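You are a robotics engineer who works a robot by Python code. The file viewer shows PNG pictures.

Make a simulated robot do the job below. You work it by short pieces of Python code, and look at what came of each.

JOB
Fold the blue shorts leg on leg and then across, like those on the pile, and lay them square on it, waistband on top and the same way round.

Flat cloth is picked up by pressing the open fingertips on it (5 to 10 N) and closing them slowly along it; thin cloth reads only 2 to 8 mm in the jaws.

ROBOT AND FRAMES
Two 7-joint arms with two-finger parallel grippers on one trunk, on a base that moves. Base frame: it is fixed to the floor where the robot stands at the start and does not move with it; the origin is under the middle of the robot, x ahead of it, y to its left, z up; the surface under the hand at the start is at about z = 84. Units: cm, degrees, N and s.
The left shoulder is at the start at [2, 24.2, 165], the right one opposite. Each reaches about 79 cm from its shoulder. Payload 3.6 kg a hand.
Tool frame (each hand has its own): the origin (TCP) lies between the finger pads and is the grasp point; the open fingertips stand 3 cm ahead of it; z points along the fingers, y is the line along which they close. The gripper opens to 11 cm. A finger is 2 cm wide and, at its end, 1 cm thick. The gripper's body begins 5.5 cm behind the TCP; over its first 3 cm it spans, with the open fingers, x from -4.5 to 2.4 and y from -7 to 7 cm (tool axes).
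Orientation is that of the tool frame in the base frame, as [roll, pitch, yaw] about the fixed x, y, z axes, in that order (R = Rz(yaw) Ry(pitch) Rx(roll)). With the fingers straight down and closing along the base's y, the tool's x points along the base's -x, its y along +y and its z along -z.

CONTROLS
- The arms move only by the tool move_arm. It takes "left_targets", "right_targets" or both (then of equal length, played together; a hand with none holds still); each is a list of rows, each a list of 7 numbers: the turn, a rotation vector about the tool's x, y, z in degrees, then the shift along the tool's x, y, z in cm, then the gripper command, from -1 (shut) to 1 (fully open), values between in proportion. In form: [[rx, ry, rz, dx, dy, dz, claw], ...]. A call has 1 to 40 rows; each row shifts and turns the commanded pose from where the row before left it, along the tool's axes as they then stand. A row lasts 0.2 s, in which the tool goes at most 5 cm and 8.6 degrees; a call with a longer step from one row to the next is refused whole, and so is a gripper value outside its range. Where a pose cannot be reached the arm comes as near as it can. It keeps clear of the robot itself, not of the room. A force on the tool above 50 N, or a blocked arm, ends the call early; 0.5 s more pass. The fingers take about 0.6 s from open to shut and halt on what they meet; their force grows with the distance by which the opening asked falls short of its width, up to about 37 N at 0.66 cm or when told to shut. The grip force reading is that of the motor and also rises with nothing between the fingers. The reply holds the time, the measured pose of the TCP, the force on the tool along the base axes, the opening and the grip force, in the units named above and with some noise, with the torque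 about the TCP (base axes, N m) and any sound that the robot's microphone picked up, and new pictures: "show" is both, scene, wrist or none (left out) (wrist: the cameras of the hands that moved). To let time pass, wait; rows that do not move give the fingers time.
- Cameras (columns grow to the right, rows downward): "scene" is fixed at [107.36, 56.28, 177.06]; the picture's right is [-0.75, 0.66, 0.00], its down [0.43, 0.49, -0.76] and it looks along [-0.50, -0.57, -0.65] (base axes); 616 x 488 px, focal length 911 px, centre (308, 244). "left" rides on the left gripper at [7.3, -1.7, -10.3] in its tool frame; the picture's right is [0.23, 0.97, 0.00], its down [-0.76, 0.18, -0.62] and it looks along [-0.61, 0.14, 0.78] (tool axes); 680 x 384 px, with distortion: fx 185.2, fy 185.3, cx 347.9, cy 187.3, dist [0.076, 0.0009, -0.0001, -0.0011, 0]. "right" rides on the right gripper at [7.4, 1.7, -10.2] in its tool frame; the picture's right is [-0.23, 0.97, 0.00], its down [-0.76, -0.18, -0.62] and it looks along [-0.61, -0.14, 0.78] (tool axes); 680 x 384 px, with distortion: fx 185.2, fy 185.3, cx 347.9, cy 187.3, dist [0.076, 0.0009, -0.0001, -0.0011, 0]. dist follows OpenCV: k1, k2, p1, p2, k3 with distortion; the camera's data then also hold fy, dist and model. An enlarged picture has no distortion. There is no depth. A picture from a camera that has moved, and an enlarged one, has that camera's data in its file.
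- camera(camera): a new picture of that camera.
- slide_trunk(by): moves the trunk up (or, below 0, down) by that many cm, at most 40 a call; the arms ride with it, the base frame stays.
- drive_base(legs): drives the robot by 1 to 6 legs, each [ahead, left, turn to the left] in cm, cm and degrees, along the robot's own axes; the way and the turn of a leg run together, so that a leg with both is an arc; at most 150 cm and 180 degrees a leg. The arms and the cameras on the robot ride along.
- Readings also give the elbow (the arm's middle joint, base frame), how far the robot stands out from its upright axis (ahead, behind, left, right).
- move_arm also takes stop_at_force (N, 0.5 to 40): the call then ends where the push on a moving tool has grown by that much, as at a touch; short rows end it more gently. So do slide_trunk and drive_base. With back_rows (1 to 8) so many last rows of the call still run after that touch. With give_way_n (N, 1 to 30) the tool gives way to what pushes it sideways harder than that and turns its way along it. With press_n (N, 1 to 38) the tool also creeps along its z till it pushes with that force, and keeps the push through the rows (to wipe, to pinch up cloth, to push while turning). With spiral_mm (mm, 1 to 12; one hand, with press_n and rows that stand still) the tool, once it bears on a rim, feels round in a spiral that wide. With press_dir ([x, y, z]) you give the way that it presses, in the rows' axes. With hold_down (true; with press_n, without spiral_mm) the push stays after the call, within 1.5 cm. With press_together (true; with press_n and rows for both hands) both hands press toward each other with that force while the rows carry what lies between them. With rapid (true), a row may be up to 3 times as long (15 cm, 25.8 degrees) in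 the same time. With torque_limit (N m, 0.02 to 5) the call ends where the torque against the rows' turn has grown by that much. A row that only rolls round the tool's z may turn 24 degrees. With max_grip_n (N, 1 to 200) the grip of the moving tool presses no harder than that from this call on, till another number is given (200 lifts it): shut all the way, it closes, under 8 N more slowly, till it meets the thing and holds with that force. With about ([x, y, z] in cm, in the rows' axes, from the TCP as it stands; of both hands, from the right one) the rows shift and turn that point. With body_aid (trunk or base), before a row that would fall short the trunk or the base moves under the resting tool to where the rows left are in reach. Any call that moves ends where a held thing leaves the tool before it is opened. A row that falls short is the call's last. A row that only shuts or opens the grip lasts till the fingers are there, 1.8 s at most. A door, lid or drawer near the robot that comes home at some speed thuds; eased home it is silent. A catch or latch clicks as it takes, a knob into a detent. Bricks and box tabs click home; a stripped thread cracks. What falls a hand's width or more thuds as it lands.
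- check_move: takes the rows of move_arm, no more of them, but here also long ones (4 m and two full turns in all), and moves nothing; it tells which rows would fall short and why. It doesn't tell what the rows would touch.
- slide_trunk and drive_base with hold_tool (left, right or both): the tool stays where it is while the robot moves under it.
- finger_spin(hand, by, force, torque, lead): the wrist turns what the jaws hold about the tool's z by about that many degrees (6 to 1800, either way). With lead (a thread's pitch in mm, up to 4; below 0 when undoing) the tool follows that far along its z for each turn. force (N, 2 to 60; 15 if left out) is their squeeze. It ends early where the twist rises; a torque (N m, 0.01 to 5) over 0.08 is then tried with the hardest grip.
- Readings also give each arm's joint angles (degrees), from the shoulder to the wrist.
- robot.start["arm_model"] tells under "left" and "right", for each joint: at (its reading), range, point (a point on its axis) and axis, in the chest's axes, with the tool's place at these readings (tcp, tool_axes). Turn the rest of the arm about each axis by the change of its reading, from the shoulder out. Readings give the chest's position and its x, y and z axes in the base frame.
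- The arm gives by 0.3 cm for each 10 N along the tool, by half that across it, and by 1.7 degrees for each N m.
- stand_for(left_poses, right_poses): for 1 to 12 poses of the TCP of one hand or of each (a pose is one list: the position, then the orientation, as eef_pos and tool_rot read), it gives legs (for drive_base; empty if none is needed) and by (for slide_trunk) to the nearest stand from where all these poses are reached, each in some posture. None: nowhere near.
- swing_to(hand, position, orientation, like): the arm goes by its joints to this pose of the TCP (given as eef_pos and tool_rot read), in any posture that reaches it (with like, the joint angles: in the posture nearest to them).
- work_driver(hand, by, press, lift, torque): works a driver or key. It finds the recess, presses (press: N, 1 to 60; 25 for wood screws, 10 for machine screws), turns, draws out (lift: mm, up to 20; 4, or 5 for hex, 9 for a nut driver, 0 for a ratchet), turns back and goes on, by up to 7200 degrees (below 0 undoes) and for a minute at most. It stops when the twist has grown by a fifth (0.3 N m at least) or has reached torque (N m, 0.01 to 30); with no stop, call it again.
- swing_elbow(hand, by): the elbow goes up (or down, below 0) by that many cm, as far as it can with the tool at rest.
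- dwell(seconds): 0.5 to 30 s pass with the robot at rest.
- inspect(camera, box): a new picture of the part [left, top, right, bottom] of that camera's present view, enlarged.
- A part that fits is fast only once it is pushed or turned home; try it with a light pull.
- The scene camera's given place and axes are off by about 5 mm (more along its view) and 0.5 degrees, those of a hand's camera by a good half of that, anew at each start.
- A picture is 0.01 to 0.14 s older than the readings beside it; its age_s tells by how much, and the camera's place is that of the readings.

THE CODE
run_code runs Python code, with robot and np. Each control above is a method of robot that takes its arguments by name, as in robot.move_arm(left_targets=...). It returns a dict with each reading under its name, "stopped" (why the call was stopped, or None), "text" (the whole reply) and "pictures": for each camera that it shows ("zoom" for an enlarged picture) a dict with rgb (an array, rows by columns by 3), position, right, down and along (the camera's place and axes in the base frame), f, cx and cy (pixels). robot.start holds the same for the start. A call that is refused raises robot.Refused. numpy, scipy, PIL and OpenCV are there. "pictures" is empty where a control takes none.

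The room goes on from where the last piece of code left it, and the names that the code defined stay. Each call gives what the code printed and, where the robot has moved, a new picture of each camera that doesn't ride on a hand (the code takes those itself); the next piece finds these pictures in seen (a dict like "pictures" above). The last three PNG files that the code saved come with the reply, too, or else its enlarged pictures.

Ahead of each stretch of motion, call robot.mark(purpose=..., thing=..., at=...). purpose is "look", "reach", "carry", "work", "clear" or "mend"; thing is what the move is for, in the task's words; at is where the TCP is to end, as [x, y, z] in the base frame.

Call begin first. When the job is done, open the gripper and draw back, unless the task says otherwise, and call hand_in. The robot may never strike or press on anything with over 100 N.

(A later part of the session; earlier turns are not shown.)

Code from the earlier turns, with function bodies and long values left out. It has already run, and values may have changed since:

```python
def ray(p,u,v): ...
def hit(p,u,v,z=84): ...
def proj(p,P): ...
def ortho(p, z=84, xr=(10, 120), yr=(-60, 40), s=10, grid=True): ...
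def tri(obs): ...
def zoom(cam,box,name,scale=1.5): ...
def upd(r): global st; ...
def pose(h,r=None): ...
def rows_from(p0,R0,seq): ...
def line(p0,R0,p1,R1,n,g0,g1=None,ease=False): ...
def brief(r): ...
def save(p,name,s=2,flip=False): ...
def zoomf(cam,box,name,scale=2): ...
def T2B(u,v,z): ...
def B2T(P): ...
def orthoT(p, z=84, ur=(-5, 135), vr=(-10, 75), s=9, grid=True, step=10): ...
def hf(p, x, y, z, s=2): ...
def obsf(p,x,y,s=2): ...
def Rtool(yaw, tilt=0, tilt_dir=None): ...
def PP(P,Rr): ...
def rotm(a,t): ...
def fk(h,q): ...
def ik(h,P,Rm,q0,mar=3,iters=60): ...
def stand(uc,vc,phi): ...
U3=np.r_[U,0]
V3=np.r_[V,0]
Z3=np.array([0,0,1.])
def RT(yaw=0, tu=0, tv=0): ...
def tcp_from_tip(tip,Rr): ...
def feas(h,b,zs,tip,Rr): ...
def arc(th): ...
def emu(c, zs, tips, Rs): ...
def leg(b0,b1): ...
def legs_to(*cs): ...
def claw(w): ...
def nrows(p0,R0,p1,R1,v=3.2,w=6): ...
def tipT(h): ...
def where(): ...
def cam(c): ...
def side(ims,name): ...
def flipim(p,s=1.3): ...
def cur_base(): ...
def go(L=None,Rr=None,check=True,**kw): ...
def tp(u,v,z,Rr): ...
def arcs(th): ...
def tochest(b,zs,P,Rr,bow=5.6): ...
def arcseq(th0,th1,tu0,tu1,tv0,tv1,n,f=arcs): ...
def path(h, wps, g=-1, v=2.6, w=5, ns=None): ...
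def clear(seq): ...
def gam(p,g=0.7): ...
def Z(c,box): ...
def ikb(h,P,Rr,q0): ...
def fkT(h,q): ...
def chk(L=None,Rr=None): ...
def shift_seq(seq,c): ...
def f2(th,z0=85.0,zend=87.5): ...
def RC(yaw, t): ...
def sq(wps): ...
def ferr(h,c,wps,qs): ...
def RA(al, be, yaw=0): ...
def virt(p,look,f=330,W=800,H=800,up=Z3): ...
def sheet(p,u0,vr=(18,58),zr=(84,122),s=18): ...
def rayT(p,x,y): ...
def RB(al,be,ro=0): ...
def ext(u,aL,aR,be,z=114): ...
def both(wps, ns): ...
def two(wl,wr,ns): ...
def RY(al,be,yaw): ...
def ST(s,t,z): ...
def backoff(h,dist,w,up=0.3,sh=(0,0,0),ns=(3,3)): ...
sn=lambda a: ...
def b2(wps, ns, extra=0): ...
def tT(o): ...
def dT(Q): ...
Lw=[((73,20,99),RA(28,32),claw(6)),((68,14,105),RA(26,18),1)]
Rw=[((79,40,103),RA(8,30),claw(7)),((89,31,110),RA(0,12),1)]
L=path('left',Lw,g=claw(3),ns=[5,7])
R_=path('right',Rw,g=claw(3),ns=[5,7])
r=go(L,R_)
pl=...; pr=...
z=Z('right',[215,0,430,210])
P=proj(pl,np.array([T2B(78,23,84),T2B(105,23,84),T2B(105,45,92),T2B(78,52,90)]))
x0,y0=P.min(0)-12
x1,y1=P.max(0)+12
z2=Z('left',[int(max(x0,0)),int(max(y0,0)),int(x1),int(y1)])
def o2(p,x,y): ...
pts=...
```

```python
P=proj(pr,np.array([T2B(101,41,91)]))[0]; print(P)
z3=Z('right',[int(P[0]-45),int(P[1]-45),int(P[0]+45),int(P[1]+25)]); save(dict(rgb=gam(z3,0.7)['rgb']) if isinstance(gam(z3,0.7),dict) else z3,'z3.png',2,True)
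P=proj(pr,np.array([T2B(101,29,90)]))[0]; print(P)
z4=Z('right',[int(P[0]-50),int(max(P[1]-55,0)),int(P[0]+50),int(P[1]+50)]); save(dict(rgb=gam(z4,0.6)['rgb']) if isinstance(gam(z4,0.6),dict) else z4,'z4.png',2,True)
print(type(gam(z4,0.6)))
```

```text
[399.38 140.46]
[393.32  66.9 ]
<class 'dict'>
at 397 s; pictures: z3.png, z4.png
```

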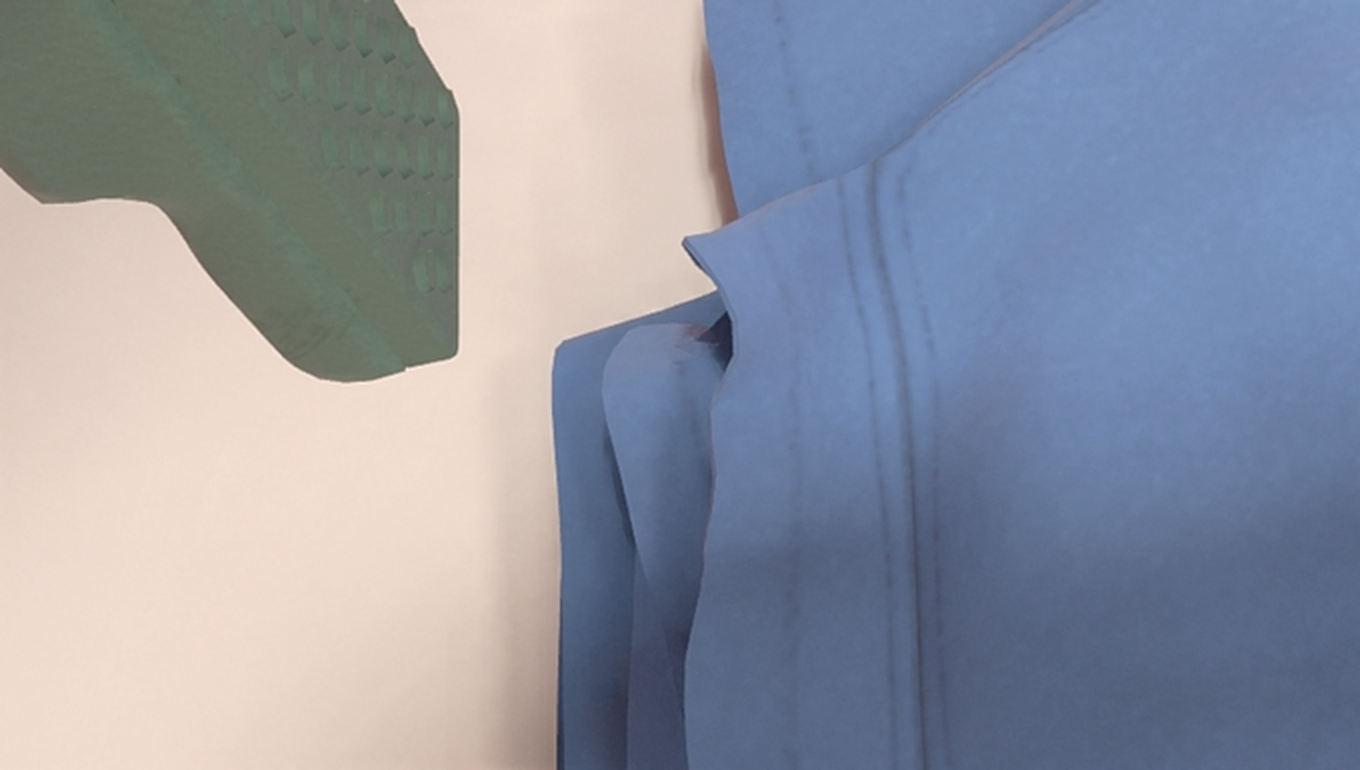

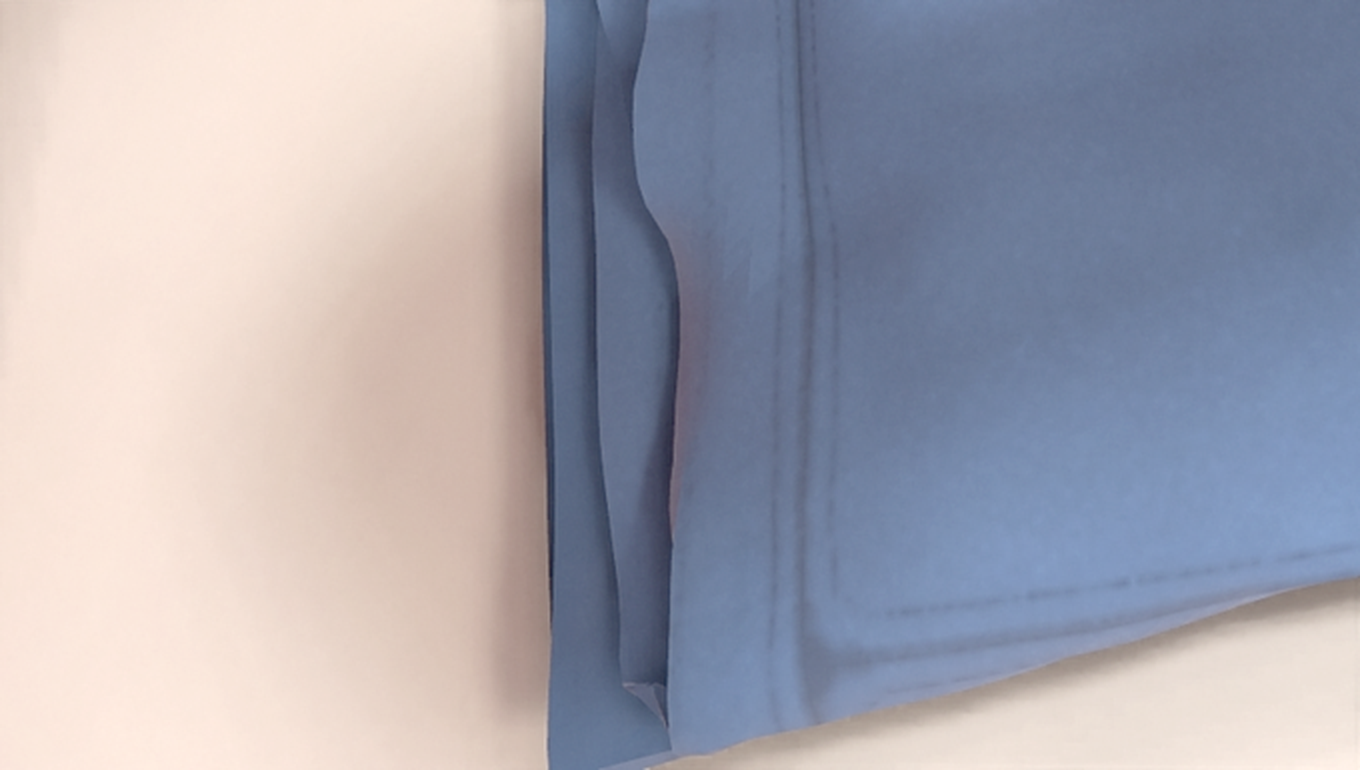

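```python
P=proj(pl,np.array([T2B(100,38,90.5)]))[0]; print(P)
z5=Z('left',[int(P[0]-50),int(P[1]-32),int(P[0]+50),int(P[1]+32)]); save(gam(z5,0.6),'z5.png',2,True)
P=proj(pr,np.array([T2B(94,50,89)]))[0]; print(P)
z6=Z('right',[int(P[0]-62),int(P[1]-40),int(P[0]+50),int(P[1]+30)]); save(gam(z6,0.8),'z6.png',2,True)
for be,al in ((45,20),(55,25),(62,28)):
    for ro in (0,60,90,-60,-90):
        Q=RB(al,be,ro)
        S=path('right',[((97,38,97),Q,-1),((100.3,40.5,89.5),Q,-1)],g=1,ns=[20,5])
        t=robot.check_move(right_targets=rows_from(*pose('right'),S))['text']; print(be,al,ro,clear(S),t[:110])
```

```text
[434.02 152.64]
[369.33 181.64]
45 20 0 89.6 right hand would fall short: row 24, 25 (row 24: the arm is stretched; short by 0.9 cm and 0.0 degrees; the la
45 20 60 89.0 right hand would fall short: row 24, 25 (row 24: the arm is stretched; short by 0.9 cm and 0.0 degrees; the la
45 20 90 90.3 right hand would fall short: row 20, 25 (row 20: the arm would meet the other arm; short by 0.8 cm and 5.0 deg
45 20 -60 92.4 right hand would fall short: row 24, 25 (row 24: the arm is stretched; short by 0.9 cm and 0.0 degrees; the la
45 20 -90 91.8 right hand would fall short: row 24, 25 (row 24: the arm is stretched; short by 0.9 cm and 0.0 degrees; the la
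55 25 0 87.6 right hand would fall short: row 25 (row 25: the arm is stretched; short by 1.2 cm and 0.0 degrees; the last p
55 25 60 86.9 right hand would fall short: row 25 (row 25: the arm is stretched; short by 1.2 cm and 0.0 degrees; the last p
55 25 90 88.5 right hand would fall short: row 20 (row 20: the arm would meet the other arm; short by 0.9 cm and 5.0 degrees
55 25 -60 90.5 right hand would fall short: row 25 (row 25: the arm is stretched; short by 1.3 cm and 0.0 degrees; the last p
55 25 -90 90.3 right hand would fall short: row 25 (row 25: the arm is stretched; short by 1.2 cm and 0.0 degrees; the last p
62 28 0 86.3 right hand would fall short: row 25 (row 25: the arm is stretched; short by 1.0 cm and 0.0 degrees; the last p
62 28 60 85.7 right hand would fall short: row 25 (row 25: joint 7 at its end (1 is at the shoulder); short by 1.3 cm and 0.
62 28 90 87.5 right hand would fall short: row 19, 20 (row 19: the arm would meet the other arm; short by 0.4 cm and 2.0 deg
62 28 -60 89.2 right hand would fall short: row 25 (row 25: the arm is stretched; short by 1.1 cm and 0.0 degrees; the last p
62 28 -90 89.4 right hand would fall short: row 25 (row 25: the arm is stretched; short by 1.1 cm and 0.0 degrees; the last p
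at 397 s; pictures: scene, z5.png, z6.png
```

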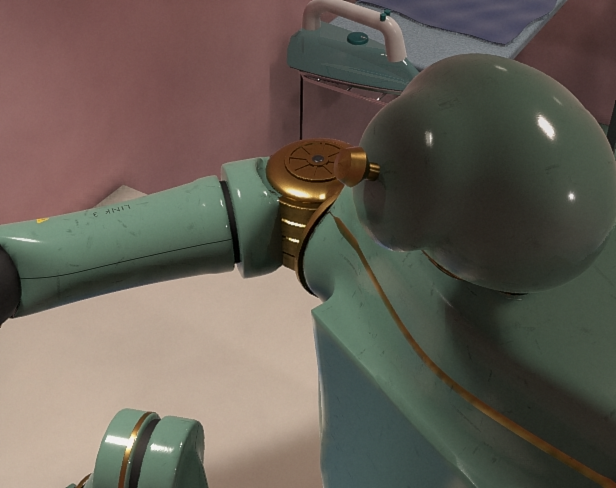

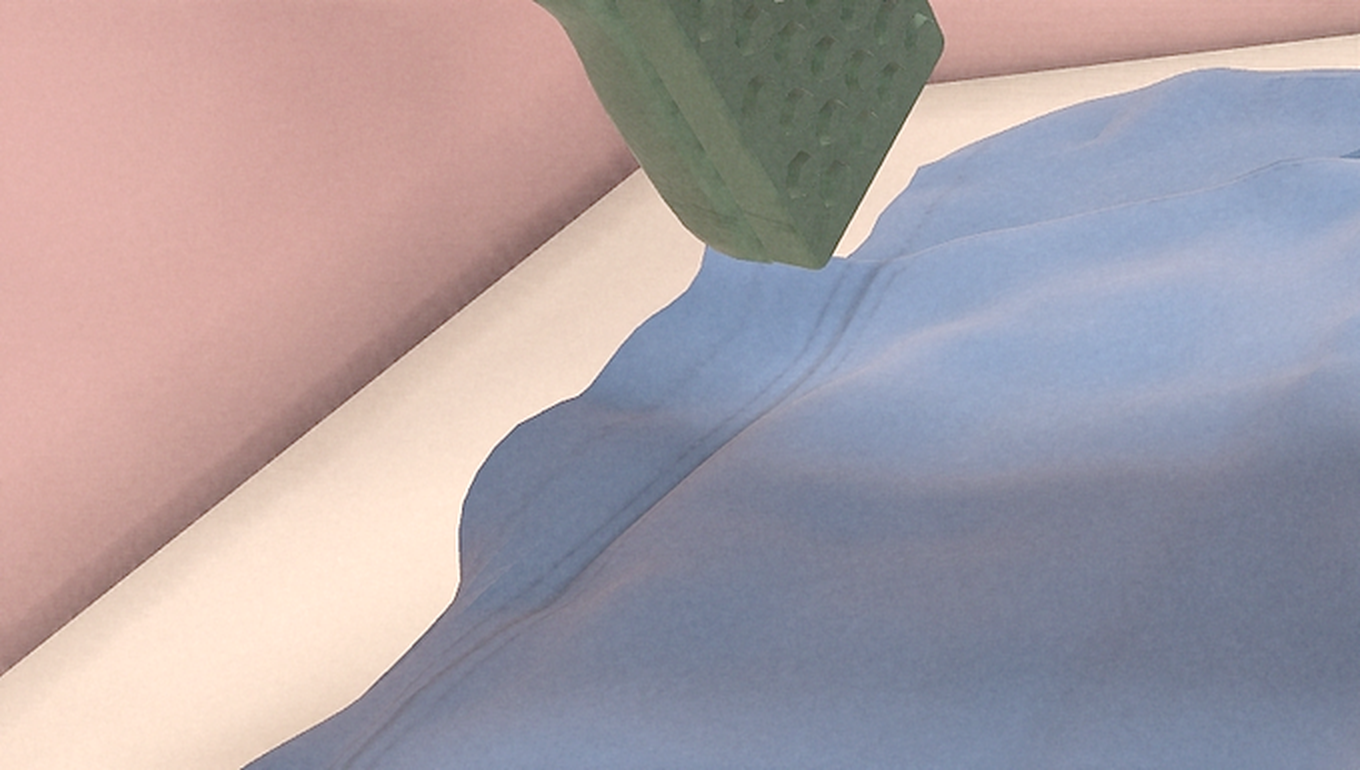

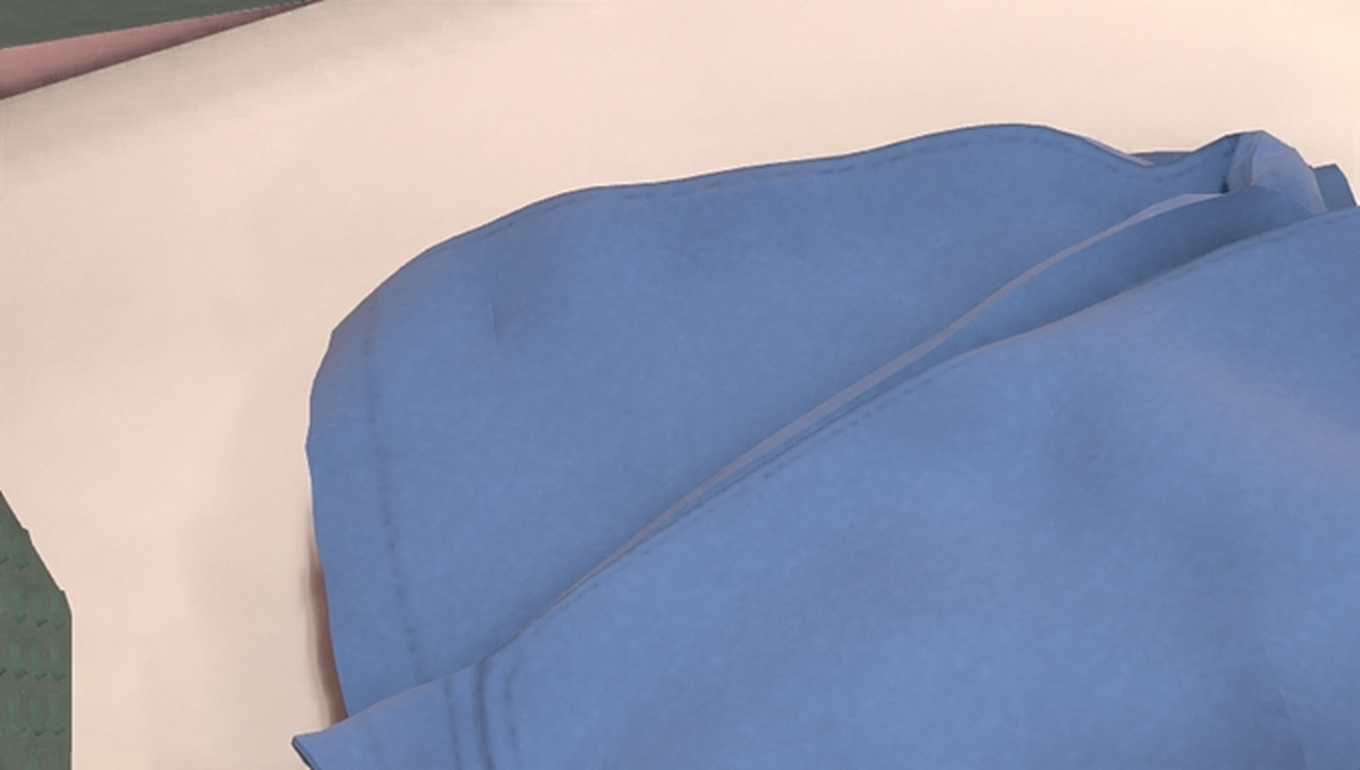

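```python
for k,(a_,b_) in {'kink1':((918,167),(333,331)),'kink2':((918,167),(306,447)),'crease':((1105,135),(493,315)),'side bump':((1200,70),(570,192)),'hem stitch':((935,205),(385,500)),'waist stitch end':((880,265),(485,660))}.items():
    print(k,tT([o2(z5,*a_),o2(z6,*b_)]))
print('stitch bump',tT([o2(z5,545,605),o2(z4,808,235)]))
```

```text
kink1 (array([100.37,  50.7 ,  89.48]), [1.03, 1.03])
kink2 (array([100.47,  48.99,  89.55]), [0.17, 0.17])
crease (array([96.37, 51.57, 88.68]), [0.17, 0.17])
side bump (array([94.08, 53.62, 89.42]), [0.13, 0.13])
hem stitch (array([99.05, 47.29, 89.26]), [0.13, 0.13])
waist stitch end (array([97.18, 42.34, 90.41]), [0.04, 0.04])
stitch bump (array([97.98, 30.87, 89.93]), [0.04, 0.04])
at 397 s; pictures: none, as the robot has not moved
```

Request:
hand_in()

```text
Handed in.
```

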